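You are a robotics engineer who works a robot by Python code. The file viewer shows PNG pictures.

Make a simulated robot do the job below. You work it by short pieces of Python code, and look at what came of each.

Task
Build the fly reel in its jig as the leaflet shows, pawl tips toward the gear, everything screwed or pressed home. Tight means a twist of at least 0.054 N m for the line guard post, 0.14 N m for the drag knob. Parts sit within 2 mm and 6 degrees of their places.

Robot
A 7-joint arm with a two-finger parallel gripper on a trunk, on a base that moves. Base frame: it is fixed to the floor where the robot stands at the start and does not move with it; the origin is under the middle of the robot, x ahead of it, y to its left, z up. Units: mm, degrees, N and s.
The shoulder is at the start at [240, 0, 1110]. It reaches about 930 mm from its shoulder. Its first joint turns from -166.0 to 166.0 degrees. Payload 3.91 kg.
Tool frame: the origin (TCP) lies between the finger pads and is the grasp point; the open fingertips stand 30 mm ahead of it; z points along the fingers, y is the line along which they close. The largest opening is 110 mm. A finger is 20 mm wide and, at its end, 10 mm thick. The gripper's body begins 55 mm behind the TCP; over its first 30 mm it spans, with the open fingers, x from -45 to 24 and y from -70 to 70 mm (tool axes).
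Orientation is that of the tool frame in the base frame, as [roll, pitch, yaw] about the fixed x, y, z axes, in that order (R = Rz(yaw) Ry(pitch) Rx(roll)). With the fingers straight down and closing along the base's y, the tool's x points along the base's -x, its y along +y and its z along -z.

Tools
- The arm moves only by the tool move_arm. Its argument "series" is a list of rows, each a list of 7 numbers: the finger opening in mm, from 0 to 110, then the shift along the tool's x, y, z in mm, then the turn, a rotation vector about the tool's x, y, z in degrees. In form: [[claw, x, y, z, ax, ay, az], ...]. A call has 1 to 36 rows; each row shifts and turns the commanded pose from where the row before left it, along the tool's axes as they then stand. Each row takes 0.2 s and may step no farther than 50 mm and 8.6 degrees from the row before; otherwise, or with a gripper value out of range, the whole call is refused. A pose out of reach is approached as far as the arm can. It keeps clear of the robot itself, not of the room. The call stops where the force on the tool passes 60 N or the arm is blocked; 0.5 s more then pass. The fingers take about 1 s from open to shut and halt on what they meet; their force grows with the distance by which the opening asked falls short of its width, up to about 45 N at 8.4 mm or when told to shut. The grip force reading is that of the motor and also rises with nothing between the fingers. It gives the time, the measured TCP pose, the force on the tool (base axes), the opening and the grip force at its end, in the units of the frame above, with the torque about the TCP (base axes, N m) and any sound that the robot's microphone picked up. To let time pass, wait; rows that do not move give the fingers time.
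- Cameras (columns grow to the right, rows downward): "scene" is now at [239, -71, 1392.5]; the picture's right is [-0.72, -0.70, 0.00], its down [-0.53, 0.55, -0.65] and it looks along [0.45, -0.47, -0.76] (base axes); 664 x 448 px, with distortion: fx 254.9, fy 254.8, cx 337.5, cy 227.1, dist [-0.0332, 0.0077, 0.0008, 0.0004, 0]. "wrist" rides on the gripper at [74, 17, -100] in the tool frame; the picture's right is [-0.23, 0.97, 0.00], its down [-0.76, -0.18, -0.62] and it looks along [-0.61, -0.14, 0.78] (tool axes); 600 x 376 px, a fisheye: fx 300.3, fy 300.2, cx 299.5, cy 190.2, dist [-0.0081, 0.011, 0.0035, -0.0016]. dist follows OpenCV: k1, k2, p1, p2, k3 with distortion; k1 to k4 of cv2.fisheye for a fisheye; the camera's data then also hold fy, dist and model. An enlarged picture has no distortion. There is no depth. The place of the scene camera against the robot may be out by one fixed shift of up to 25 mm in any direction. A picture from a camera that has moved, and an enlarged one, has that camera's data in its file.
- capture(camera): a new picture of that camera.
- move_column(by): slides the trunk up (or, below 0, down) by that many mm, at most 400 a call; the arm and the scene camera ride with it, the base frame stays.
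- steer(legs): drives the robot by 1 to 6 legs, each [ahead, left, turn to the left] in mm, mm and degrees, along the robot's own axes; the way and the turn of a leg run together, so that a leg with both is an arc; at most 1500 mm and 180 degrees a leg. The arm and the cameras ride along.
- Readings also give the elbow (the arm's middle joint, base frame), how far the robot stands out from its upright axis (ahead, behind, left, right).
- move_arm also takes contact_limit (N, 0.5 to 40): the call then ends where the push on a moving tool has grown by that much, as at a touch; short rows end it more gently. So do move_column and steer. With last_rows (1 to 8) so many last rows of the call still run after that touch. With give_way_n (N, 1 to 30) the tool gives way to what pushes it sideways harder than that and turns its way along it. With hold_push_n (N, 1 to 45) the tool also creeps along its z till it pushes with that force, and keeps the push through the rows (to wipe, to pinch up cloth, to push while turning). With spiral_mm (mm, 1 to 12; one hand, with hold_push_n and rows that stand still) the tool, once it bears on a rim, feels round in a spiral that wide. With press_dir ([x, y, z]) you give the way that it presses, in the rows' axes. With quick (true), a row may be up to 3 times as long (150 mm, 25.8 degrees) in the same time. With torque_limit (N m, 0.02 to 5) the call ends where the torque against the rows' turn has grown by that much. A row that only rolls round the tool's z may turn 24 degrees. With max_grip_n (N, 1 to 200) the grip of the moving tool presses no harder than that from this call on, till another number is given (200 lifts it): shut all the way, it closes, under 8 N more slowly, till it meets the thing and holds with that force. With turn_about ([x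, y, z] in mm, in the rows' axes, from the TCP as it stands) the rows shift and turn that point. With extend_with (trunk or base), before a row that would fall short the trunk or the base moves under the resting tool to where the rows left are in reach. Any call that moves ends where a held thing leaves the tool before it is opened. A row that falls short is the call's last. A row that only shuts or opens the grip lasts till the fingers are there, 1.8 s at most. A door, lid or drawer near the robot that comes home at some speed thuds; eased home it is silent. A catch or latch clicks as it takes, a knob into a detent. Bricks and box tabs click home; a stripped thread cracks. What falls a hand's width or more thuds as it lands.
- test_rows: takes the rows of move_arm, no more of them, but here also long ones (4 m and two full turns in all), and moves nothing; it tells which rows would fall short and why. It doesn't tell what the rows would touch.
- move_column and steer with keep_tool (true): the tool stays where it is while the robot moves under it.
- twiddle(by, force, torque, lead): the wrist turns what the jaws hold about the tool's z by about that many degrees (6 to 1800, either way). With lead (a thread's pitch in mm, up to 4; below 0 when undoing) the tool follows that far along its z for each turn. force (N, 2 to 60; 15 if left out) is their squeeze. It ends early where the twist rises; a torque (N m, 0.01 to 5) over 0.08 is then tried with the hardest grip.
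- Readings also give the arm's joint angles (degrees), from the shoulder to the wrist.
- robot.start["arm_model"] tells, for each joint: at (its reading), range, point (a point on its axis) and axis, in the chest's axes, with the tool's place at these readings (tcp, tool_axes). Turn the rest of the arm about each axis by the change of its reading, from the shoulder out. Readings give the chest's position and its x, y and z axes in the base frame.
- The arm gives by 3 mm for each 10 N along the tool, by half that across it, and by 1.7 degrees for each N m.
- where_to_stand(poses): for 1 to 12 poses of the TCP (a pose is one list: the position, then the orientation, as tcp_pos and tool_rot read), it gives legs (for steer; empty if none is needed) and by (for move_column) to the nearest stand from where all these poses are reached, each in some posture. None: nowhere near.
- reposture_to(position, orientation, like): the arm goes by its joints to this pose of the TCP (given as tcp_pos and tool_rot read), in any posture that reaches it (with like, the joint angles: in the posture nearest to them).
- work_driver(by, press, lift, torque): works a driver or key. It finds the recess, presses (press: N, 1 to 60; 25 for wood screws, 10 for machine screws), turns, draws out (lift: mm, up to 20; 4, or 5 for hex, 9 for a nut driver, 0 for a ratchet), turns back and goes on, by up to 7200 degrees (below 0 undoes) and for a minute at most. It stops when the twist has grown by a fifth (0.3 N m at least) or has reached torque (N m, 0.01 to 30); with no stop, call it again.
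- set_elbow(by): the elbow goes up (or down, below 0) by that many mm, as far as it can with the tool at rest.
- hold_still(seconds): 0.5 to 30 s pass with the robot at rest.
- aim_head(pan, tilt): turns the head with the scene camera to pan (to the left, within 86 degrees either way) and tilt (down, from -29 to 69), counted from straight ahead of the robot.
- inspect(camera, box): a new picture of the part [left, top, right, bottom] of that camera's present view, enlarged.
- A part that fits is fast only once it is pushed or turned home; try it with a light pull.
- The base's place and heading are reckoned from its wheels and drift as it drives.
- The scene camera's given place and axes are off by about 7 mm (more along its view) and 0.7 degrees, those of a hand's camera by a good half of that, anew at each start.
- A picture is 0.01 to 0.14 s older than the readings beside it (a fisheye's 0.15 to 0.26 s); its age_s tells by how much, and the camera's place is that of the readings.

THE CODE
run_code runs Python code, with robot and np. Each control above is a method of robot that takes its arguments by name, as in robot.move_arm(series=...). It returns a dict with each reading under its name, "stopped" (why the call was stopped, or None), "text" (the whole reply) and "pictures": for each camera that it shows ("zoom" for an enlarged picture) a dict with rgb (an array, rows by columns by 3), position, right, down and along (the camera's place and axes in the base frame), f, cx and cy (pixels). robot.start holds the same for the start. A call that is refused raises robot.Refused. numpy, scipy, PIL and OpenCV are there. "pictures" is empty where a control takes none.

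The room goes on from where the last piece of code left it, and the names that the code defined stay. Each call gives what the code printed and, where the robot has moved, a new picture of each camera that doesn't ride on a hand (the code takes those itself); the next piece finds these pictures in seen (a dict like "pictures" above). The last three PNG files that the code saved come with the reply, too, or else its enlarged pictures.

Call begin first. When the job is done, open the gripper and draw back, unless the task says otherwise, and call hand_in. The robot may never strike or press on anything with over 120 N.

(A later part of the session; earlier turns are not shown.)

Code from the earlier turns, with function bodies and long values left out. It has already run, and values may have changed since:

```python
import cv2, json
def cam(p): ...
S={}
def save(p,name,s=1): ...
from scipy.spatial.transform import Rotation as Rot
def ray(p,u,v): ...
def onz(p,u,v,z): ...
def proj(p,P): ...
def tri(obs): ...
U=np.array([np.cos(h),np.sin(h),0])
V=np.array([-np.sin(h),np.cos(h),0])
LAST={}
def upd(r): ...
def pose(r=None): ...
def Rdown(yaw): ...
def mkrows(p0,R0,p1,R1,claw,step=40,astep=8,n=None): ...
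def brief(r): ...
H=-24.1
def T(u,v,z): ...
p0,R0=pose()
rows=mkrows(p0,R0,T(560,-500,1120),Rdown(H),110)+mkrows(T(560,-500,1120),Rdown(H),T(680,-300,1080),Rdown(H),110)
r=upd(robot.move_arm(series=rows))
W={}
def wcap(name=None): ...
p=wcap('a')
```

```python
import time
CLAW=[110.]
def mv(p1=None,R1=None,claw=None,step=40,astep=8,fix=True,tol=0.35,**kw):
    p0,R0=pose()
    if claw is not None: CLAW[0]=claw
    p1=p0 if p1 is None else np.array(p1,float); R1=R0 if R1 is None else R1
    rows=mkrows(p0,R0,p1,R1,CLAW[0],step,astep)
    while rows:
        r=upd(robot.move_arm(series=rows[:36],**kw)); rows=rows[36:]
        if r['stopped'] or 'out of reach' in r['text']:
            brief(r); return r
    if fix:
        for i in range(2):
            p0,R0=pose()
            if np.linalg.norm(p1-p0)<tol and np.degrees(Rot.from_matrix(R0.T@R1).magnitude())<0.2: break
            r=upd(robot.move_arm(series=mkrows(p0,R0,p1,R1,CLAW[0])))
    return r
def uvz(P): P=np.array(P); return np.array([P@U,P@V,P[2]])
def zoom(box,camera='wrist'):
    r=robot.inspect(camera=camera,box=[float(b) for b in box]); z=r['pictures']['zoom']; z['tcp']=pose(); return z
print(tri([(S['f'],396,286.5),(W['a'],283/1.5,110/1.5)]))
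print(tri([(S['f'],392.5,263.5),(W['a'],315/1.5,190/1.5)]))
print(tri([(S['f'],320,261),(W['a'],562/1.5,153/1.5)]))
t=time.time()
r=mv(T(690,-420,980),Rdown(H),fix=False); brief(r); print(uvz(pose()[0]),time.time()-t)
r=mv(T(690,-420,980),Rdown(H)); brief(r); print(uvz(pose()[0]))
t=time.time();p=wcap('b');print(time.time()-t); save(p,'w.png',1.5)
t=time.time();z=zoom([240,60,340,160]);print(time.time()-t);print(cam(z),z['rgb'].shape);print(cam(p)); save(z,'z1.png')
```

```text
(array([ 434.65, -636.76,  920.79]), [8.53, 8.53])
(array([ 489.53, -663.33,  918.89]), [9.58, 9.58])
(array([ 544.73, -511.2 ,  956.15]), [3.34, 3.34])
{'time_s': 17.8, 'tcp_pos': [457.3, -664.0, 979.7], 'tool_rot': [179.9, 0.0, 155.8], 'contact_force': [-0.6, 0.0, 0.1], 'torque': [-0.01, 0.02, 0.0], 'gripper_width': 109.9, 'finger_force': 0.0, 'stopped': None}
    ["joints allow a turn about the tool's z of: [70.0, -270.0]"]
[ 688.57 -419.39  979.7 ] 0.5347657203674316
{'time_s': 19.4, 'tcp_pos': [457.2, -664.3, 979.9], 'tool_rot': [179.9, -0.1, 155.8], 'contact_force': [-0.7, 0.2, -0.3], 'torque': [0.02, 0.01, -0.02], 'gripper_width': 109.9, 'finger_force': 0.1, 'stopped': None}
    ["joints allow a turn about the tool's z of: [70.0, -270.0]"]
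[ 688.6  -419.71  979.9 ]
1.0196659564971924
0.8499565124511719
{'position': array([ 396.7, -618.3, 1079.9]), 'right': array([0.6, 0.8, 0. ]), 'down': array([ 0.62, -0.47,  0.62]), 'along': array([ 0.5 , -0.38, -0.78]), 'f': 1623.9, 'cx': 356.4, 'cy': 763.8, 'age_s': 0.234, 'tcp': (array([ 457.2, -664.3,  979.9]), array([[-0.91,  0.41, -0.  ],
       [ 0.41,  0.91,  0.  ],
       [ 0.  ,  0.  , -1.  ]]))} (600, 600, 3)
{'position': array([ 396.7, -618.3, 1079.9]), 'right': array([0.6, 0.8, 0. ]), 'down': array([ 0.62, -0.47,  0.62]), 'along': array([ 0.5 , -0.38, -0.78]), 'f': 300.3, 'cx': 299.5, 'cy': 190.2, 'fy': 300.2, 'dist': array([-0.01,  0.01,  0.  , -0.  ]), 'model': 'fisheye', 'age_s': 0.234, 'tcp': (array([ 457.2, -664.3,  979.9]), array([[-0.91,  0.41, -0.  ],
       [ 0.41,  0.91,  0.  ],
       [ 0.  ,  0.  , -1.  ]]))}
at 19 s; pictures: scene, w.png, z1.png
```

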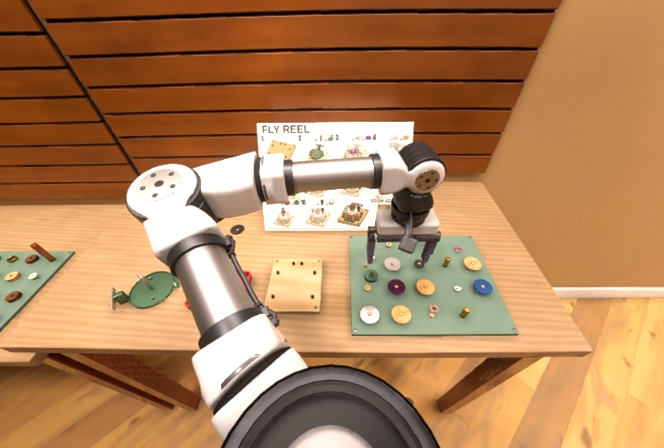

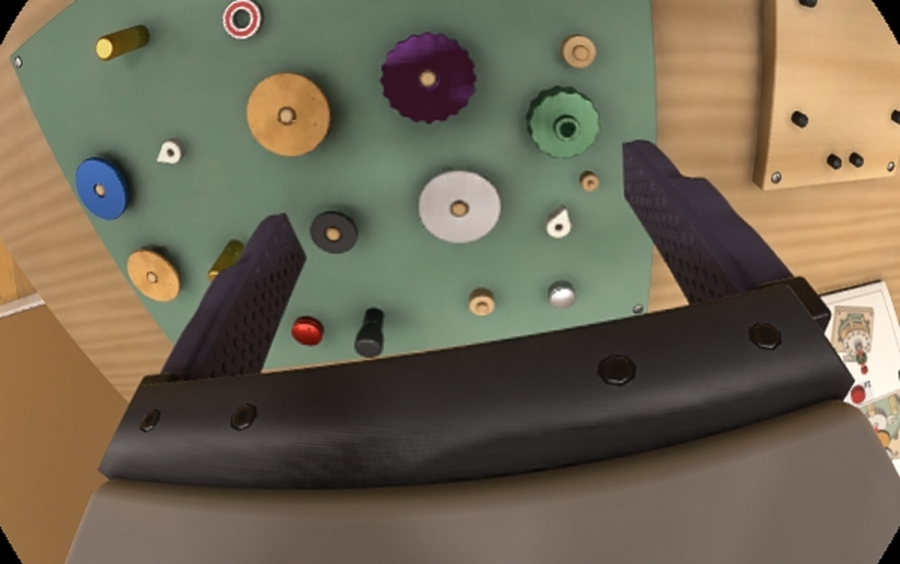

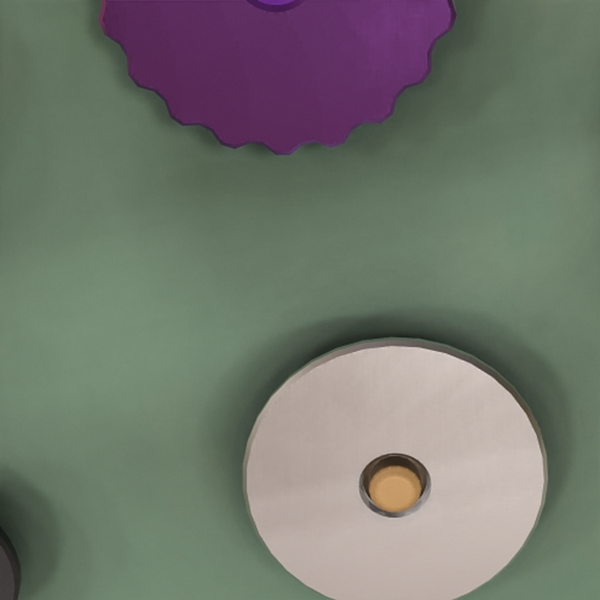

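```python
for n,a,b in [('gear',(283,110),(428,78)),('steel',(315,190),(459,208)),('cork',(208,135),(287,116)),('black',(242,209),(333,234)),('blue',(99,184),(100,189)),('matscrew',(468,263),(638,309)),('jigscrew',(562,153),(776,177))]:
    X,e=tri([(W['a'],a[0]/1.5,a[1]/1.5),(W['b'],b[0]/1.5,b[1]/1.5)]); print(n,uvz(X),e)
```

```text
gear [ 661.88 -423.71  855.15] [2.79, 2.79]
steel [ 738.01 -425.47  851.91] [0.72, 0.72]
cork [ 663.64 -510.36  833.43] [1.69, 1.69]
black [ 741.55 -507.77  840.8 ] [0.69, 0.69]
blue [  715.54 -1038.69   505.73] [3.55, 3.55]
matscrew [ 838.79 -317.58  856.35] [0.16, 0.16]
jigscrew [ 745.81 -225.01  864.68] [1.68, 1.68]
at 19 s; pictures: none, as the robot has not moved
```

```python
F={'gear':T(662,-424,856),'steelA':T(738,-425,856),'black':T(740,-502,856),'steelB':T(590,-357,856),'blue':T(663,-650,856)}
for n,(u,v) in dict(gear=(396,286.5),steelA=(392.5,263.5),black=(419.5,264),steelB=(369.5,314.5),blue=(483,287)).items():
    print(n,uvz(onz(S['f'],u,v,856)))
print(uvz(onz(W['b'],100/1.5,189/1.5,856)),uvz(onz(W['b'],333/1.5,234/1.5,856)),uvz(onz(W['b'],428/1.5,78/1.5,856)),uvz(onz(W['b'],459/1.5,208/1.5,856)))
CV=[]
for (u,v,z,yaw) in [(680,-450,980,0),(680,-480,1050,0),(700,-440,975,-55),(700,-470,975,60),(700,-470,1040,90),(700,-460,975,120),(700,-450,975,180),(690,-450,1040,180)]:
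    r=mv(T(u,v,z),Rdown(H+yaw),fix=False); 
    upd(robot.hold_still(seconds=0.5))
    print(uvz(pose()[0]),LAST['tool_rot'],LAST['joint angles'])
    p=wcap(); CV.append(p)
    if r['stopped']: break
    break
save(p,'w.png',1.5)
```

```text
gear [ 702.09 -429.11  856.  ]
steelA [ 772.09 -431.3   856.  ]
black [ 770.04 -502.73  856.  ]
steelB [ 629.8  -357.39  856.  ]
blue [ 698.77 -644.5   856.  ]
[ 654.09 -652.61  856.  ] [ 734.12 -501.52  856.  ] [ 658.87 -423.4   856.  ] [ 735.04 -424.79  856.  ]
[ 681.61 -451.1   978.7 ] [179.9, -0.1, 155.9] [-38.3, 101.3, 83.6, 124.8, 77.0, 88.8, 93.0]
at 21 s; pictures: scene, w.png
```

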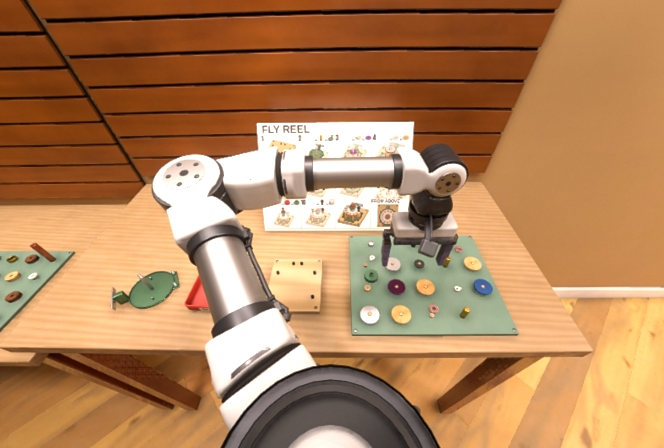

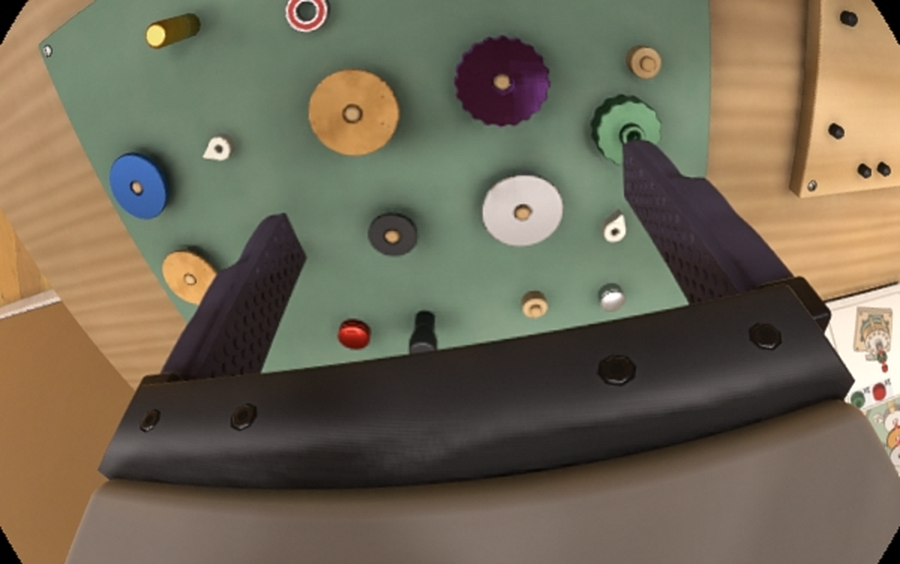

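```python
F={'gear':T(659,-423.4,856),'steelA':T(735,-424.8,856),'black':T(734,-501.5,856),'steelB':T(585,-350,856),'blue':T(656,-650,856)}
def zat(p,P,half=50,camera='wrist'):
    u,v=proj(p,P)[0]; Hh,Ww=p['rgb'].shape[:2]
    l=min(max(u-half,0),Ww-2*half); t=min(max(v-half,0),Hh-2*half)
    return zoom([l,t,l+2*half,t+2*half],camera)
def vis(p,P):
    u,v=proj(p,P)[0]
    return 40<u<560 and 12<v<245-(u-100)*0.13
ZV=[]
def collect():
    p=wcap(); d={'full':p}
    for n,P in F.items():
        if vis(p,P): d[n]=zat(p,P,40)
    ZV.append(d); return d
collect()
for (u,v,z,yaw) in [(660,-480,1050,0),(690,-450,975,-55),(700,-470,975,60),(690,-450,1040,90),(690,-450,975,120),(690,-450,975,180),(690,-450,1040,180)]:
    r=mv(T(u,v,z),Rdown(H+yaw),fix=False); 
    if r['stopped']: break
    upd(robot.hold_still(seconds=0.5))
    d=collect()
    print(uvz(pose()[0]),LAST['tool_rot'],LAST['joint angles'],list(d))
def tile(ims,cols,s=200):
    rows=(len(ims)+cols-1)//cols; out=np.zeros((rows*s,cols*s,3),np.uint8)
    for i,a in enumerate(ims):
        if a is None: continue
        out[i//cols*s:(i//cols+1)*s,i%cols*s:(i%cols+1)*s]=cv2.resize(a,(s,s),interpolation=cv2.INTER_AREA)
    return out
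save(tile([d[n]['rgb'] if n in d else None for n in F for d in ZV],len(ZV),180),'t.png')
```

```text
[ 658.28 -480.49 1049.9 ] [179.9, -0.1, 155.8] [-34.0, 106.7, 75.1, 122.1, 68.0, 93.2, 89.1] ['full', 'gear', 'steelA', 'black', 'blue']
[ 690.77 -450.51  975.  ] [179.9, 0.4, 101.1] [-37.8, 94.8, 81.2, 123.9, 81.4, 94.2, 148.0] ['full', 'gear', 'steelA', 'black']
[ 700.74 -469.38  976.  ] [-179.9, 0.2, -144.0] [-34.8, 103.7, 86.6, 120.3, 76.6, 86.1, 34.5] ['full', 'gear', 'steelA', 'black', 'steelB']
[ 690.7  -451.09 1039.6 ] [179.9, -0.1, -114.3] [-39.1, 108.1, 78.1, 120.2, 68.4, 90.5, 7.0] ['full', 'gear', 'steelA', 'black', 'steelB']
[ 689.99 -448.77  976.6 ] [179.9, 0.1, -84.2] [-38.8, 108.2, 87.9, 123.5, 73.4, 81.8, -23.7] ['full', 'gear', 'steelA', 'steelB']
[ 690.38 -450.13  973.2 ] [179.9, 0.2, -24.1] [-38.7, 107.1, 88.0, 123.8, 74.6, 82.1, -84.3] ['full', 'gear', 'steelA', 'black', 'steelB', 'blue']
[ 687.83 -449.08 1038.8 ] [179.9, 0.2, -24.1] [-39.4, 107.6, 77.9, 120.9, 68.7, 90.8, -83.5] ['full', 'gear', 'steelA', 'steelB', 'blue']
at 36 s; pictures: scene, t.png
```

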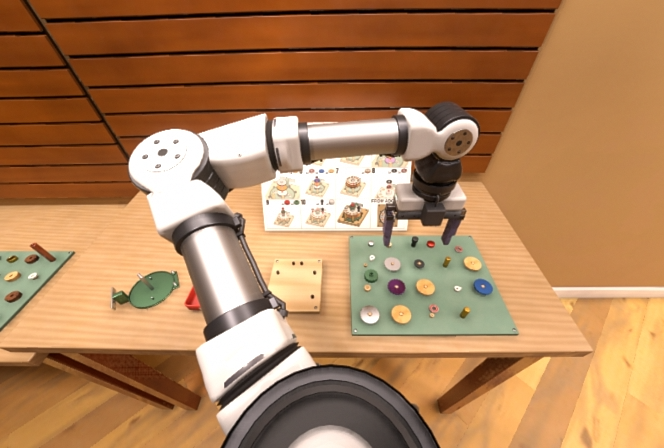

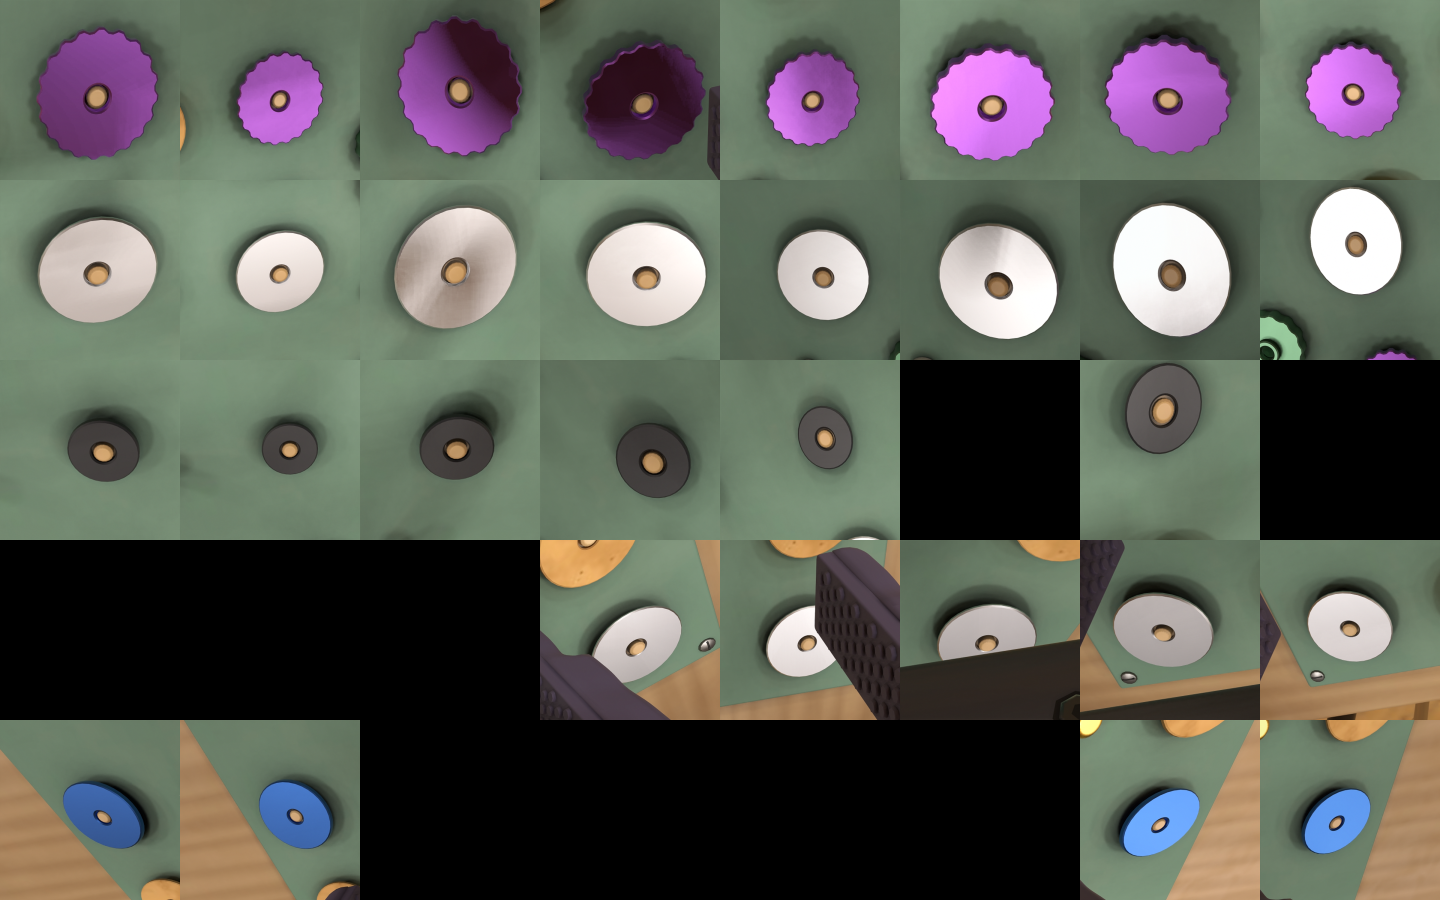

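```python
from scipy.optimize import least_squares
from scipy import ndimage as ndi
def peg(z,P):
    a=z['rgb'].astype(float); u,v=proj(z,P)[0]
    hsv=cv2.cvtColor(z['rgb'],cv2.COLOR_RGB2HSV)
    m=(hsv[...,0]>8)&(hsv[...,0]<24)&(hsv[...,1]>85)&(hsv[...,2]>95)
    m=ndi.binary_opening(m,iterations=4)
    lab,n=ndi.label(m); best=None
    for i in range(1,n+1):
        ys,xs=np.nonzero(lab==i)
        if 400<len(xs)<8000:
            d=np.hypot(xs.mean()-u,ys.mean()-v)
            if best is None or d<best[0]: best=(d,xs.mean(),ys.mean())
    return best
OBS=[];ims=[]
for n in F:
    for i,d in enumerate(ZV):
        if n in d:
            b=peg(d[n],F[n])
            if b and b[0]<100:
                OBS.append((n,i,d[n],b[1],b[2]))
                a=d[n]['rgb'].copy(); cv2.drawMarker(a,(int(round(b[1])),int(round(b[2]))),(255,0,0),cv2.MARKER_CROSS,20,1)
                ims.append(a[int(b[2])-70:int(b[2])+70,int(b[1])-70:int(b[1])+70])
save(tile(ims,8,140),'t.png')
CN=np.array([74,17,-100.])
p=ZV[0]['full']; tp,tR=p['tcp']
A_nom=np.mean([d['full']['tcp'][1].T@np.stack([d['full']['right'],d['full']['down'],d['full']['along']],1) for d in ZV],0)
C_nom=np.mean([d['full']['tcp'][1].T@(d['full']['position']-d['full']['tcp'][0]) for d in ZV],0)
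A_nom=Rot.from_matrix(A_nom).as_matrix(); print(A_nom,C_nom)
def corr(p,x):
    A=np.stack([p['right'],p['down'],p['along']],1); Rt=A@A_nom.T
    q=dict(p); q['position']=np.array(p['position'])+Rt@x[:3]
    B=Rt@Rot.from_rotvec(np.radians(x[3:6])).as_matrix()@A_nom
    q['right'],q['down'],q['along']=B.T
    return q
names=list(F)
def res(x,full=False):
    out=[]
    for n,i,z,u,v in OBS:
        q=corr(z,x[:6]); P=x[6+3*names.index(n):9+3*names.index(n)]
        dist=(P-q['position'])@q['along']
        out+=list((proj(q,P)[0]-[u,v])*dist/q['f'])
    return np.array(out+list(x[:3]/30)+list(x[3:6]/3))
x0=np.concatenate([np.zeros(6)]+[F[n] for n in names])
s=least_squares(res,x0,loss='soft_l1',f_scale=0.5)
print(s.x[:6]); 
for k,n in enumerate(names): print(n,uvz(s.x[6+3*k:9+3*k]))
rr=res(s.x)[:-6].reshape(-1,2); print(np.sqrt((rr**2).mean()))
for o,e in sorted(zip(OBS,rr),key=lambda t:t[0][1]): print(o[0],o[1],e)
print(np.sqrt(np.diag(np.linalg.inv(s.jac.T@s.jac)))[:9]*0.3)
```

```text
[[-0.23 -0.76 -0.61]
 [ 0.97 -0.18 -0.14]
 [ 0.   -0.62  0.78]] [  73.39   17.8  -100.4 ]
[-10.73  -1.25   0.26   0.52   0.69   0.34]
gear [ 661.74 -423.41  882.08]
steelA [ 729.78 -425.03  881.53]
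black [ 728.18 -493.19  881.5 ]
steelB [ 594.63 -352.88  879.69]
blue [ 656.84 -628.27  881.31]
0.500904579441399
gear 0 [0.71 0.13]
steelA 0 [0.85 0.46]
black 0 [0.56 0.42]
blue 0 [ 0.65 -0.1 ]
gear 1 [-0.04 -0.29]
steelA 1 [0.31 0.01]
black 1 [ 0.03 -0.06]
blue 1 [ 0.03 -0.16]
gear 2 [-0.46 -0.05]
steelA 2 [-1.21 -0.25]
black 2 [-0.78 -0.31]
gear 3 [-0.74  0.68]
steelA 3 [-0.13  0.69]
black 3 [0.04 0.54]
steelB 3 [-0.9   0.15]
gear 4 [-0.19 -0.41]
steelA 4 [-0.04 -0.53]
black 4 [ 0.18 -0.52]
steelB 4 [ 0.09 -0.36]
gear 5 [-0.14 -0.65]
steelA 5 [ 0.07 -0.99]
steelB 5 [ 0.17 -0.36]
gear 6 [0.28 0.21]
steelA 6 [ 0.42 -0.21]
black 6 [ 0.32 -0.17]
steelB 6 [-0.07  0.34]
blue 6 [ 1.56 -0.11]
gear 7 [-0.49  0.7 ]
steelA 7 [-0.34  0.56]
steelB 7 [-0.83  0.55]
blue 7 [-0.06  0.42]
[0.71 0.49 8.58 0.08 0.14 0.31 0.23 0.24 8.64]
at 36 s; pictures: t.png
```

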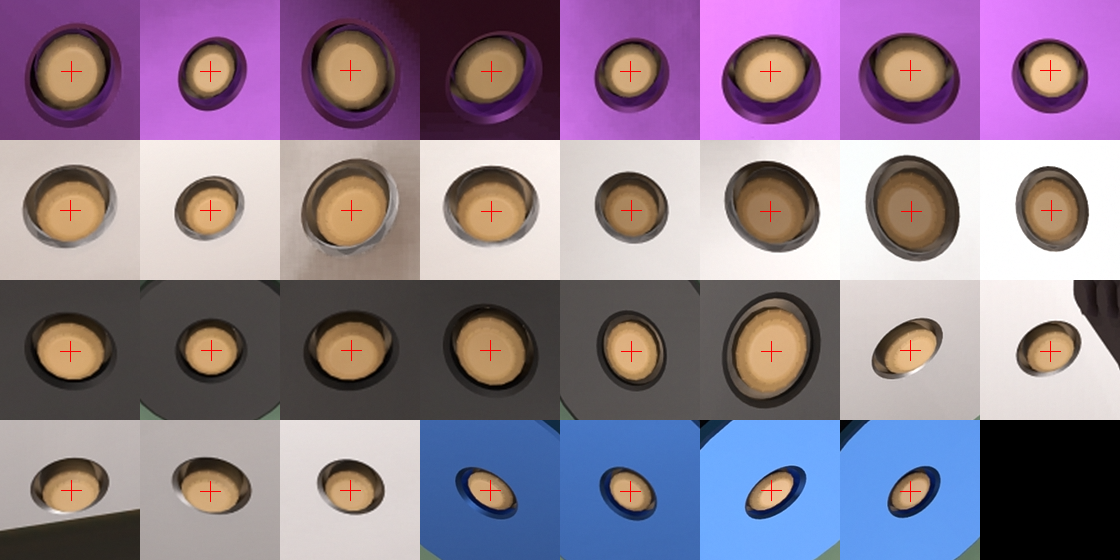

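```python
F={n:s.x[6+3*k:9+3*k].copy() for k,n in enumerate(names)}
def tilt(R,ax,deg): return R@Rot.from_rotvec(np.radians(deg)*np.array(ax,float)).as_matrix()
for (u,v,z,yaw,ax,dg) in [(740,-350,1010,180,[0,1,0],0),(740,-560,1010,180,[0,1,0],0),(690,-450,1010,90,[0,1,0],0),(600,-450,1010,0,[0,1,0],0),(690,-560,1010,0,[0,1,0],0),(690,-340,1010,0,[0,1,0],0),(720,-450,1010,0,[0,1,0],22),(620,-450,1000,0,[0,1,0],-20),(680,-500,1010,0,[1,0,0],-20),(680,-400,1010,0,[1,0,0],20)]:
    r=mv(T(u,v,z),tilt(Rdown(H+yaw),ax,dg),fix=False); 
    if r['stopped']: break
    upd(robot.hold_still(seconds=0.5))
    d=collect()
    print(uvz(pose()[0]),LAST['tool_rot'],LAST['joint angles'],list(d))
save(tile([d[n]['rgb'] if n in d else None for n in F for d in ZV[8:]],len(ZV)-8,140),'t.png')
```

```text
[ 739.19 -349.86 1011.1 ] [179.8, -0.4, -24.2] [-52.3, 103.2, 80.8, 118.9, 74.4, 91.2, -67.9] ['full', 'gear', 'steelA', 'black', 'steelB']
[ 742.74 -561.79 1011.7 ] [-179.8, -0.2, -24.0] [-18.5, 105.2, 86.7, 101.8, 74.7, 90.2, -83.9] ['full', 'gear', 'steelA', 'black', 'blue']
[ 689.34 -449.28 1009.6 ] [179.9, 0.0, -114.1] [-37.4, 97.0, 77.0, 122.4, 76.9, 97.1, 3.4] ['full', 'gear', 'steelA', 'black', 'steelB']
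[ 600.61 -450.52 1010.  ] [-179.9, 0.0, 155.9] [-37.3, 95.2, 72.2, 136.2, 73.6, 98.3, 79.1] ['full', 'gear', 'steelA', 'black', 'steelB', 'blue']
[ 690.92 -559.33 1009.1 ] [-179.9, 0.1, 155.9] [-18.9, 97.2, 79.1, 111.0, 79.4, 97.4, 86.5] ['full', 'gear', 'steelA', 'black', 'blue']
[ 686.7  -341.25 1012.8 ] [179.9, -0.2, 155.8] [-55.8, 97.1, 74.7, 127.9, 74.8, 97.8, 106.0] ['full', 'gear', 'steelA', 'black', 'blue']
[ 720.92 -449.84 1008.5 ] [179.7, -22.1, 156.3] [-32.5, 98.9, 83.8, 102.4, 58.8, 100.9, 106.0] ['full', 'gear', 'steelA', 'black', 'blue']
[ 619.62 -447.94  999.6 ] [-179.7, 20.2, 156.0] [-39.9, 108.1, 77.6, 144.8, 89.2, 87.7, 72.8] ['full', 'gear', 'steelA', 'black', 'blue']
[ 678.52 -500.03 1009.6 ] [160.1, -0.1, 155.7] [-18.6, 110.2, 89.3, 111.9, 70.1, 103.1, 87.8] ['full', 'gear', 'steelA', 'black', 'blue']
[ 681.95 -399.46 1009.6 ] [-160.3, 0.2, 156.0] [-56.7, 90.3, 73.8, 130.2, 74.2, 82.9, 105.0] ['full', 'gear', 'steelA', 'black', 'blue']
at 57 s; pictures: scene, t.png
```

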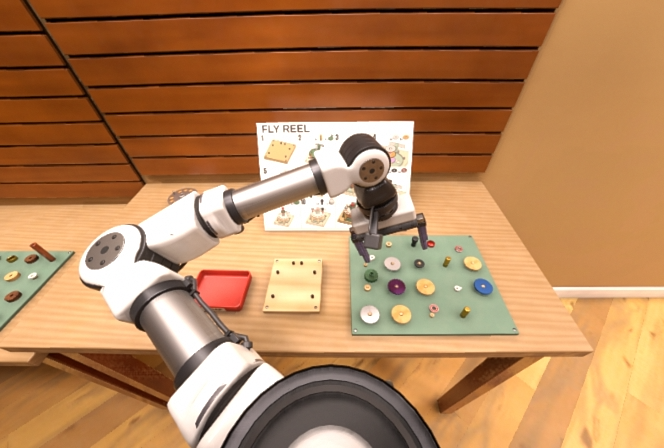

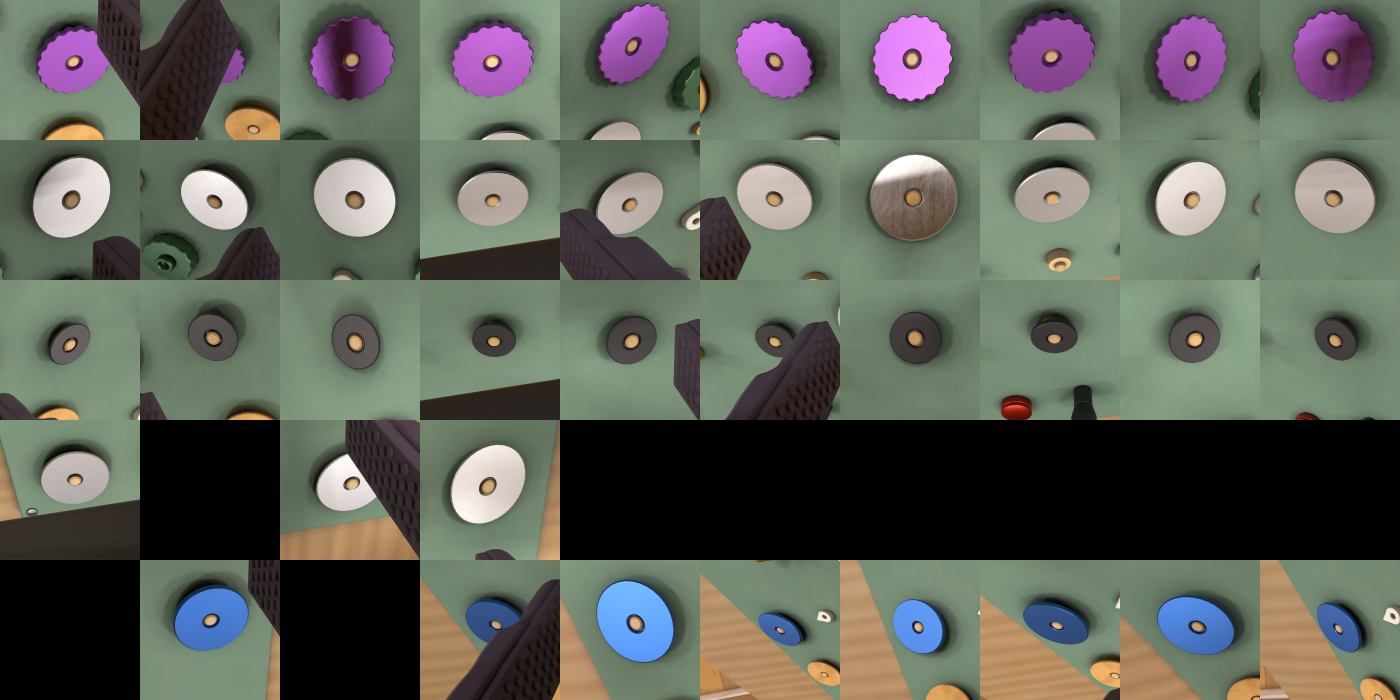

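```python
r=mv(T(680,-400,1010),Rdown(H),fix=False)
X0=s.x[:6].copy()
OBS=[]
for n in F:
    for i,d in enumerate(ZV):
        if n in d:
            b=peg(corr(d[n],X0),F[n])
            if b and b[0]<40 and not (n=='black' and i==13): OBS.append((n,i,d[n],b[1],b[2]))
s=least_squares(res,s.x,loss='soft_l1',f_scale=0.5)
print(s.x[:6]); 
for k,n in enumerate(names): print(n,uvz(s.x[6+3*k:9+3*k]))
rr=res(s.x)[:-6].reshape(-1,2); print(np.sqrt((rr**2).mean()))
for i in range(len(ZV)):
    print(i,[(o[0],tuple(np.round(e,1))) for o,e in zip(OBS,rr) if o[1]==i].__repr__().replace('np.float64',''))
print(np.sqrt(np.diag(np.linalg.inv(s.jac.T@s.jac)))[:9]*0.5)
```

```text
[-9.82 -1.93  2.04  0.46  0.36 -0.02]
gear [ 661.74 -423.62  881.68]
steelA [ 729.66 -424.84  881.13]
black [ 728.6  -492.72  881.08]
steelB [ 595.33 -354.67  881.21]
blue [ 658.1  -627.55  880.96]
0.5376884622872781
0 [('gear', ((0.8), (0.3))), ('steelA', ((0.8), (0.6))), ('black', ((0.7), (0.7))), ('blue', ((0.4), (0.1)))]
1 [('gear', ((-0.1), (-0.4))), ('steelA', ((0.1), (-0.1))), ('black', ((-0.0), (-0.1))), ('blue', ((-0.0), (-0.3)))]
2 [('gear', ((-0.4), (-0.0))), ('steelA', ((-1.0), (-0.2))), ('black', ((-0.5), (-0.3)))]
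3 [('gear', ((-0.7), (0.9))), ('steelA', ((-0.2), (0.9))), ('black', ((-0.1), (1.0))), ('steelB', ((-1.1), (1.0)))]
4 [('gear', ((-0.3), (-0.8))), ('steelA', ((-0.4), (-0.9))), ('black', ((-0.3), (-0.8))), ('steelB', ((-0.5), (-0.6)))]
5 [('gear', ((-0.2), (-0.6))), ('steelA', ((-0.2), (-1.0))), ('steelB', ((-0.1), (-0.2)))]
6 [('gear', ((0.2), (0.2))), ('steelA', ((0.3), (-0.3))), ('black', ((0.4), (-0.5))), ('steelB', ((-0.0), (0.7))), ('blue', ((1.3), (-0.1)))]
7 [('gear', ((-0.7), (0.3))), ('steelA', ((-0.6), (-0.1))), ('steelB', ((-0.8), (0.2))), ('blue', ((-0.4), (-0.0)))]
8 [('gear', ((-0.1), (0.9))), ('steelA', ((-0.3), (0.7))), ('black', ((-0.8), (0.7))), ('steelB', ((0.2), (0.7)))]
9 [('steelA', ((0.7), (0.6))), ('black', ((0.4), (0.4))), ('blue', ((0.5), (0.6)))]
10 [('gear', ((0.1), (-0.9))), ('steelA', ((0.1), (-1.0))), ('black', ((0.1), (-1.1))), ('steelB', ((0.1), (-0.6)))]
11 [('gear', ((0.1), (-0.7))), ('steelA', ((0.1), (-0.4))), ('black', ((-0.0), (-0.5))), ('steelB', ((0.1), (-0.6))), ('blue', ((-0.4), (-1.3)))]
12 [('gear', ((0.3), (0.4))), ('steelA', ((0.4), (0.1))), ('black', ((0.6), (0.1))), ('blue', ((1.1), (-0.2)))]
13 [('gear', ((0.2), (0.3))), ('steelA', ((0.1), (0.3)))]
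14 [('gear', ((-0.3), (0.0))), ('steelA', ((-0.2), (0.2))), ('black', ((-0.2), (0.4))), ('blue', ((-0.4), (0.3)))]
15 [('gear', ((0.1), (0.8))), ('steelA', ((0.2), (0.9))), ('black', ((0.4), (0.9))), ('blue', ((0.8), (0.5)))]
16 [('gear', ((-0.1), (-0.4))), ('steelA', ((-0.1), (-0.3))), ('black', ((-0.3), (-0.3))), ('blue', ((-0.6), (-0.9)))]
17 [('gear', ((0.2), (-0.2))), ('steelA', ((0.1), (-0.3))), ('black', ((0.4), (0.1))), ('blue', ((0.9), (0.3)))]
[0.64 0.54 0.66 0.11 0.16 0.1  0.17 0.17 0.59]
at 58 s; pictures: scene
```

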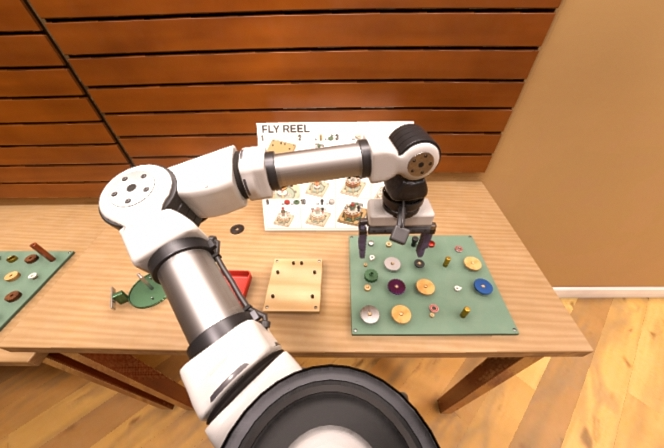

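```python
XC=s.x[:6].copy()
F={n:s.x[6+3*k:9+3*k].copy() for k,n in enumerate(names)}
def toolcam(z):
    # picture with its (corrected) camera given in the tool frame
    q=dict(z); q['position']=C_nom+XC[:3]
    B=Rot.from_rotvec(np.radians(XC[3:6])).as_matrix()@A_nom
    q['right'],q['down'],q['along']=B.T; return q
def draw(a,p,pts,col=(255,0,0),closed=False,mark=False):
    uv=proj(p,pts)
    if mark:
        for u,v in uv: cv2.drawMarker(a,(int(round(u)),int(round(v))),col,cv2.MARKER_CROSS,12,1)
    else: cv2.polylines(a,[np.round(uv*16).astype(np.int32)],closed,col,1,cv2.LINE_AA,4)
    return a
ims=[]
for w in (110,40,0):
    r=upd(robot.move_arm(series=[[w,0,0,0,0,0,0]])); upd(robot.hold_still(seconds=0.5)); ww=LAST['gripper_width']; print(ww,LAST['tcp_pos'])
    p=toolcam(wcap())
    for sg in ((1,-1) if w else (1,)):
        z=toolcam(zat(p,[0,sg*ww/2,22],50)); a=z['rgb'].copy()
        for s2 in (1,-1):
            y=s2*ww/2
            draw(a,z,[[10,y,0],[10,y,30],[-10,y,30],[-10,y,0]]); draw(a,z,[[10,y,30],[10,y+s2*10,30],[10,y+s2*10,10]])
        ims.append(a)
save(tile(ims,3,500),'t.png')
CLAW[0]=110
upd(robot.move_arm(series=[[110,0,0,0,0,0,0]]))
for dx in (0,0,5,-5,5,-5,1,1,1,-3):
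    r=upd(robot.move_arm(series=[[110,dx,0,0,0,0,0]])); upd(robot.hold_still(seconds=0.5))
    p=corr(wcap(),XC); z=corr(zat(p,F['gear'],40),XC); b=peg(z,F['gear'])
    zt=toolcam(z); o,d=ray(zt,b[1],b[2]); pt=o+d*(128-o[2])/d[2]
    print(dx,uvz(pose()[0]),LAST['tool_rot'],pt[:2],uvz(onz(z,b[1],b[2],F['gear'][2]))[:2])
```

```text
109.9 [457.0, -642.4, 1009.7]
40.0 [457.0, -642.4, 1009.6]
0.1 [457.0, -642.4, 1009.7]
0 [ 679.48 -399.8  1009.7 ] [-180.0, -0.2, 156.1] [ 16.11 -24.21] [ 662.15 -423.95]
0 [ 679.48 -399.8  1009.7 ] [-180.0, -0.2, 156.1] [ 16.12 -24.17] [ 662.14 -423.91]
5 [ 674.88 -399.55 1010.6 ] [-180.0, -0.2, 156.1] [ 11.23 -24.33] [ 661.9  -422.97]
-5 [ 679.73 -400.12 1010.4 ] [-180.0, -0.2, 156.1] [ 16.2  -24.25] [ 661.69 -422.45]
5 [ 674.54 -400.03 1009.9 ] [-180.0, -0.2, 156.1] [ 11.04 -23.95] [ 662.94 -424.03]
-5 [ 679.67 -400.48 1010.2 ] [-180.0, -0.2, 156.1] [ 16.25 -23.75] [ 661.3  -424.01]
1 [ 677.7 -399.5 1010.2] [-180.0, -0.2, 156.1] [ 15.27 -23.82] [ 662.63 -423.76]
1 [ 677.37 -399.75 1010.3 ] [-180.0, -0.2, 156.1] [ 14.24 -23.8 ] [ 662.7  -423.67]
1 [ 676.27 -400.47 1010.1 ] [-180.0, -0.2, 156.1] [ 13.08 -24.  ] [ 662.18 -424.33]
-3 [ 678.44 -399.93 1008.4 ] [-180.0, -0.2, 156.1] [ 15.58 -24.  ] [ 662.65 -423.03]
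at 74 s; pictures: scene, t.png
```

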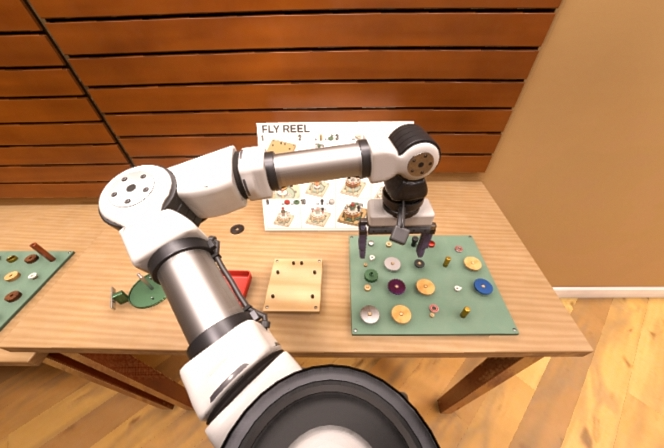

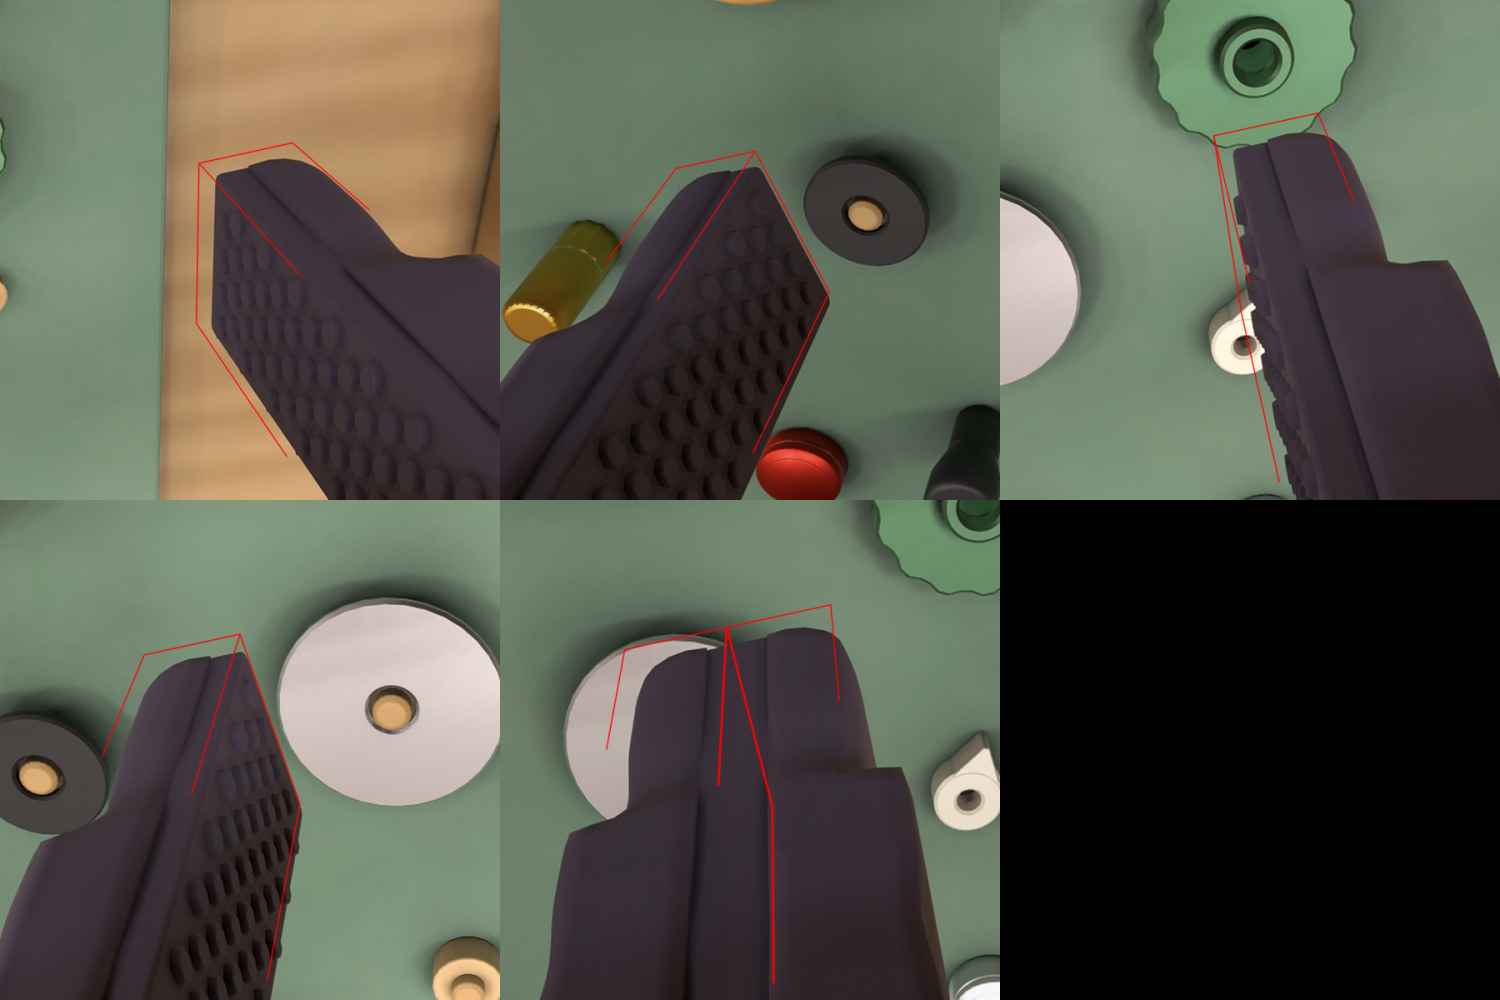

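```python
class St: pass
E=St(); E.p,E.R=pose(); E.p=T(678.7,-399.9,1009.9); E.vp=0.1; E.vr=0.01
LOG=[]
def fuse(qp=0.01,qr=0.0005,reset=False):
    pm,Rm=pose()
    if reset or np.linalg.norm(pm-E.p)>3.5: E.p=pm.copy(); E.vp=0.3
    else:
        E.vp+=qp; k=E.vp/(E.vp+0.3); E.p=E.p+k*(pm-E.p); E.vp*=1-k
    d=Rot.from_matrix(E.R.T@Rm).as_rotvec()
    if np.degrees(np.linalg.norm(d))>1.2: E.R=Rm; E.vr=0.02
    else:
        E.vr+=qr; k=E.vr/(E.vr+0.02); E.R=E.R@Rot.from_rotvec(k*d).as_matrix(); E.vr*=1-k
def run(rows,**kw):
    p0=E.p.copy()
    r=upd(robot.move_arm(series=rows,**kw)); CLAW[0]=rows[-1][0]
    for w in rows:
        E.p=E.p+E.R@np.array(w[1:4],float); E.R=E.R@Rot.from_rotvec(np.radians(w[4:7])).as_matrix()
    L=np.linalg.norm(E.p-p0); odd=bool(r['stopped']) or 'out of reach' in r['text'] or 'hold_push_n' in kw or 'give_way_n' in kw
    LOG.append((E.p.copy(),E.R.copy(),pose(),odd))
    if odd: fuse(reset=True,qr=0.02)
    elif L>0.4 or any(abs(x)>0.1 for w in rows for x in w[4:7]): fuse(qp=0.003+(L*0.001)**2)
    return r
def mv(p1=None,R1=None,claw=None,step=40,astep=8,**kw):
    if claw is not None: CLAW[0]=claw
    p1=E.p.copy() if p1 is None else np.array(p1,float); R1=E.R.copy() if R1 is None else R1
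    rows=mkrows(E.p,E.R,p1,R1,CLAW[0],step,astep)
    while rows:
        r=run(rows[:36],**kw); rows=rows[36:]
        if r['stopped'] or 'out of reach' in r['text']:
            brief(r); break
    return r
def still(t=0.5): return upd(robot.hold_still(seconds=t))
def world(z):
    q=toolcam(z); q['position']=E.p+E.R@q['position']
    for k in('right','down','along'): q[k]=E.R@q[k]
    q['E']=(E.p.copy(),E.R.copy()); return q
def look(): return world(robot.capture(camera='wrist')['pictures']['wrist'])
def zl(P,half=50):
    return world(zat(world(W['a']),P,half))
mv(F['steelA']+[0,0,75],Rdown(H)); still()
SP=[]
for k in range(-1,7):
    mv(None,Rdown(H+45*k)); still()
    z=zl(F['steelA'],50); b=peg(z,F['steelA']) 
    if b is None:
        z=zl(F['steelA'],60); b=peg(z,F['steelA'])
    zt=toolcam(z); o,d=ray(zt,b[1],b[2]); pt=o+d*(75-o[2])/d[2]
    SP.append((z,b,E.p.copy(),E.R.copy(),pose()))
    print(k,uvz(E.p),uvz(pose()[0]),LAST['tool_rot'],pt[:2],uvz(onz(z,b[1],b[2],F['steelA'][2]))[:2],LAST['joint angles'])
    if k==5: break
save(z,'z1.png')
```

```text
-1 [ 729.77 -424.88  956.84] [ 729.25 -426.83  957.6 ] [-179.9, 0.0, 110.7] [-1.29  1.28] [ 731.71 -425.19] [-40.3, 96.0, 85.3, 118.7, 82.5, 91.2, 146.4]
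0 [ 729.67 -425.28  957.04] [ 729.11 -427.    957.8 ] [179.9, 0.1, 155.8] [-1.37  0.31] [ 731.42 -425.03] [-40.4, 98.6, 86.8, 118.7, 81.0, 88.7, 101.6]
1 [ 729.63 -425.47  957.15] [ 729.27 -426.38  957.9 ] [-179.9, 0.1, -159.2] [-0.46 -0.3 ] [ 730.55 -425.22] [-40.7, 100.6, 88.0, 118.8, 79.9, 86.5, 57.1]
2 [ 729.78 -425.4   957.24] [ 730.67 -425.1   957.8 ] [-179.9, 0.1, -114.0] [0.77 0.81] [ 729.09 -425.75] [-40.6, 104.0, 90.0, 118.6, 77.7, 83.4, 12.6]
3 [ 729.84 -425.61  957.11] [ 730.28 -426.92  956.3 ] [-179.9, 0.1, -69.4] [0.48 0.81] [ 729.42 -426.17] [-40.4, 107.9, 92.5, 118.6, 75.3, 79.6, -31.2]
4 [ 729.92 -425.57  957.12] [ 730.35 -425.35  957.2 ] [-180.0, 0.1, -24.2] [0.2  1.27] [ 729.72 -426.76] [-40.4, 108.9, 93.0, 118.5, 74.5, 78.6, -76.0]
5 [ 729.91 -425.47  957.12] [ 729.89 -424.57  957.  ] [179.9, 0.1, 20.6] [-0.37  1.76] [ 730.58 -427.21] [-40.5, 109.2, 93.3, 118.7, 74.4, 78.0, -120.8]
at 89 s; pictures: scene, z1.png
```

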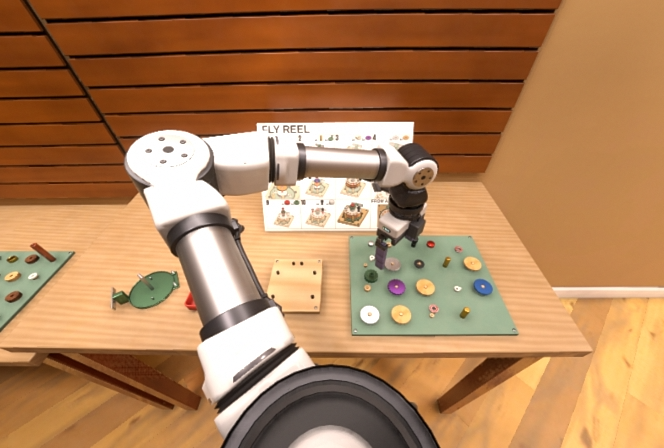

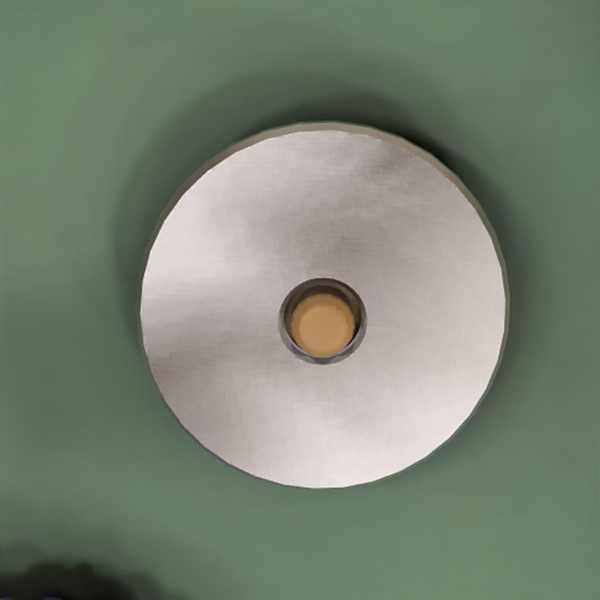

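```python
mv(F['steelA']+[0,0,90],Rdown(H)); still()
pt0=toolcam(W['a'])
FZ={}
for ww,sg in ((109.9,1),(109.9,-1),(40,1),(40,-1),(0.1,1)):
    FZ[(ww,sg)]=zat(pt0,[0,sg*ww/2,22],50)
k=1.2
FO=[((109.9,1),1,'n',217,175),((109.9,1),1,'f',213,330),((109.9,-1),-1,'n',257,167),((109.9,-1),-1,'f',329,294),((40,1),1,'n',234,149),((40,-1),-1,'n',244,152),((40,-1),-1,'f',301,316),
    ((109.9,1),1,'b',249,166),((109.9,-1),-1,'b',230,172),((40,1),1,'b',267,140),((40,-1),-1,'b',210,157),((0.1,1),1,'b',267,136),((0.1,1),-1,'b',208,149)]
def tcam(z,x):
    q=dict(z); q['position']=C_nom+x[:3]
    q['right'],q['down'],q['along']=(Rot.from_rotvec(np.radians(x[3:6])).as_matrix()@A_nom).T; return q
nv=len(ZV)
def res2(x):
    out=[]; P=x[6:21].reshape(5,3); dv=x[21:21+6*nv].reshape(nv,6); g=x[21+6*nv:]
    for n,i,z,u,v in OBS:
        q=corr(z,x[:6]); tp=z['tcp'][0]; X=P[names.index(n)]-dv[i,:3]
        X=tp+Rot.from_rotvec(np.radians(dv[i,3:])).apply(X-tp)
        dist=(X-q['position'])@q['along']
        out+=list((proj(q,X)[0]-[u,v])*dist/q['f']/0.15)
    out+=list(dv[:,:3].ravel()/0.55)+list(dv[:,3:].ravel()/0.08)
    for j,(z,b,ep,eR,pm) in enumerate(SP):
        q=tcam(z,x); X=eR.T@(P[1]-SP[3][2]-g[:3]); dist=(X-q['position'])@q['along']
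        out+=list((proj(q,X)[0]-b[1:])*dist/q['f']/0.25)
    out+=list(g[:3]/0.4)
    xw,e,eb,zt,xb=g[3:8]
    for key,sg,kind,u,v in FO:
        q=tcam(FZ[key],x); w2=key[0]/2
        X={'n':[xw,sg*(w2+e),zt],'f':[-xw,sg*(w2+e),zt],'b':[xb,sg*(w2+eb),zt]}[kind]
        dist=(X-q['position'])@q['along']
        out+=list((proj(q,X)[0]-np.array([u,v])*k)*dist/q['f']/0.3)
    out+=[(zt-29.7)/0.5]
    return np.array(out)
x0=np.concatenate([s.x,np.zeros(6*nv),[0,0,0,9.5,0.5,3,30,9.5]])
s2=least_squares(res2,x0,loss='soft_l1',f_scale=2)
print(s2.x[:6],s2.x[-8:]); print(np.sqrt(np.diag(np.linalg.inv(s2.jac.T@s2.jac)))[:9])
for kk,n in enumerate(names): print(n,uvz(s2.x[6+3*kk:9+3*kk]))
rr=res2(s2.x); no=2*len(OBS)
print(rr[:no].std(),rr[no:no+3*nv].std(),rr[no+3*nv:no+6*nv].std(),rr[no+6*nv:])
```

```text
{'time_s': 91.4, 'tcp_pos': [493.1, -686.5, 962.8], 'tool_rot': [180.0, 0.0, 78.1], 'contact_force': [0.9, 0.3, 0.4], 'torque': [0.01, 0.0, -0.07], 'gripper_width': 109.5, 'finger_force': 0.0, 'stopped': None}
    ['out of reach, approached as far as the arm can: row 8 (row 8: joint 2, 7 at its end (1 is at the shoulder); short by 1.0 mm and 6.0 degrees)', "joints allow a turn about the tool's z of: [350.0, 0.0]"]
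[-7.96 -2.94  3.83  0.39 -0.12 -0.06] [-0.24  1.02 -0.22  9.6   0.63  3.69 29.61  9.85]
[0.32 0.2  0.62 0.04 0.08 0.1  0.18 0.18 0.55]
gear [ 661.95 -423.94  880.95]
steelA [ 729.8  -425.15  880.68]
black [ 728.61 -492.97  880.76]
steelB [ 595.3  -354.9   880.43]
blue [ 658.37 -627.3   880.65]
0.31127853080067763 1.0826572263677312 0.3641268695198046 [-1.6   0.01 -0.93 -1.36  1.02 -0.42 -2.12  2.6  -0.28 -0.16  0.22 -0.57 -0.59 -0.17 -0.59  2.55 -0.55 -0.14  0.27 -0.4  -0.29 -0.33 -0.09 -0.45
  2.96 -0.65  0.57 -0.37 -0.   -0.08 -0.69 -1.35  0.51  0.23 -0.7  -1.1   0.47  0.77 -0.29  2.65 -0.76 -3.08  0.39 -0.19]
at 92 s; pictures: scene, 258_zoom.png, 259_zoom.png, 260_zoom.png
```

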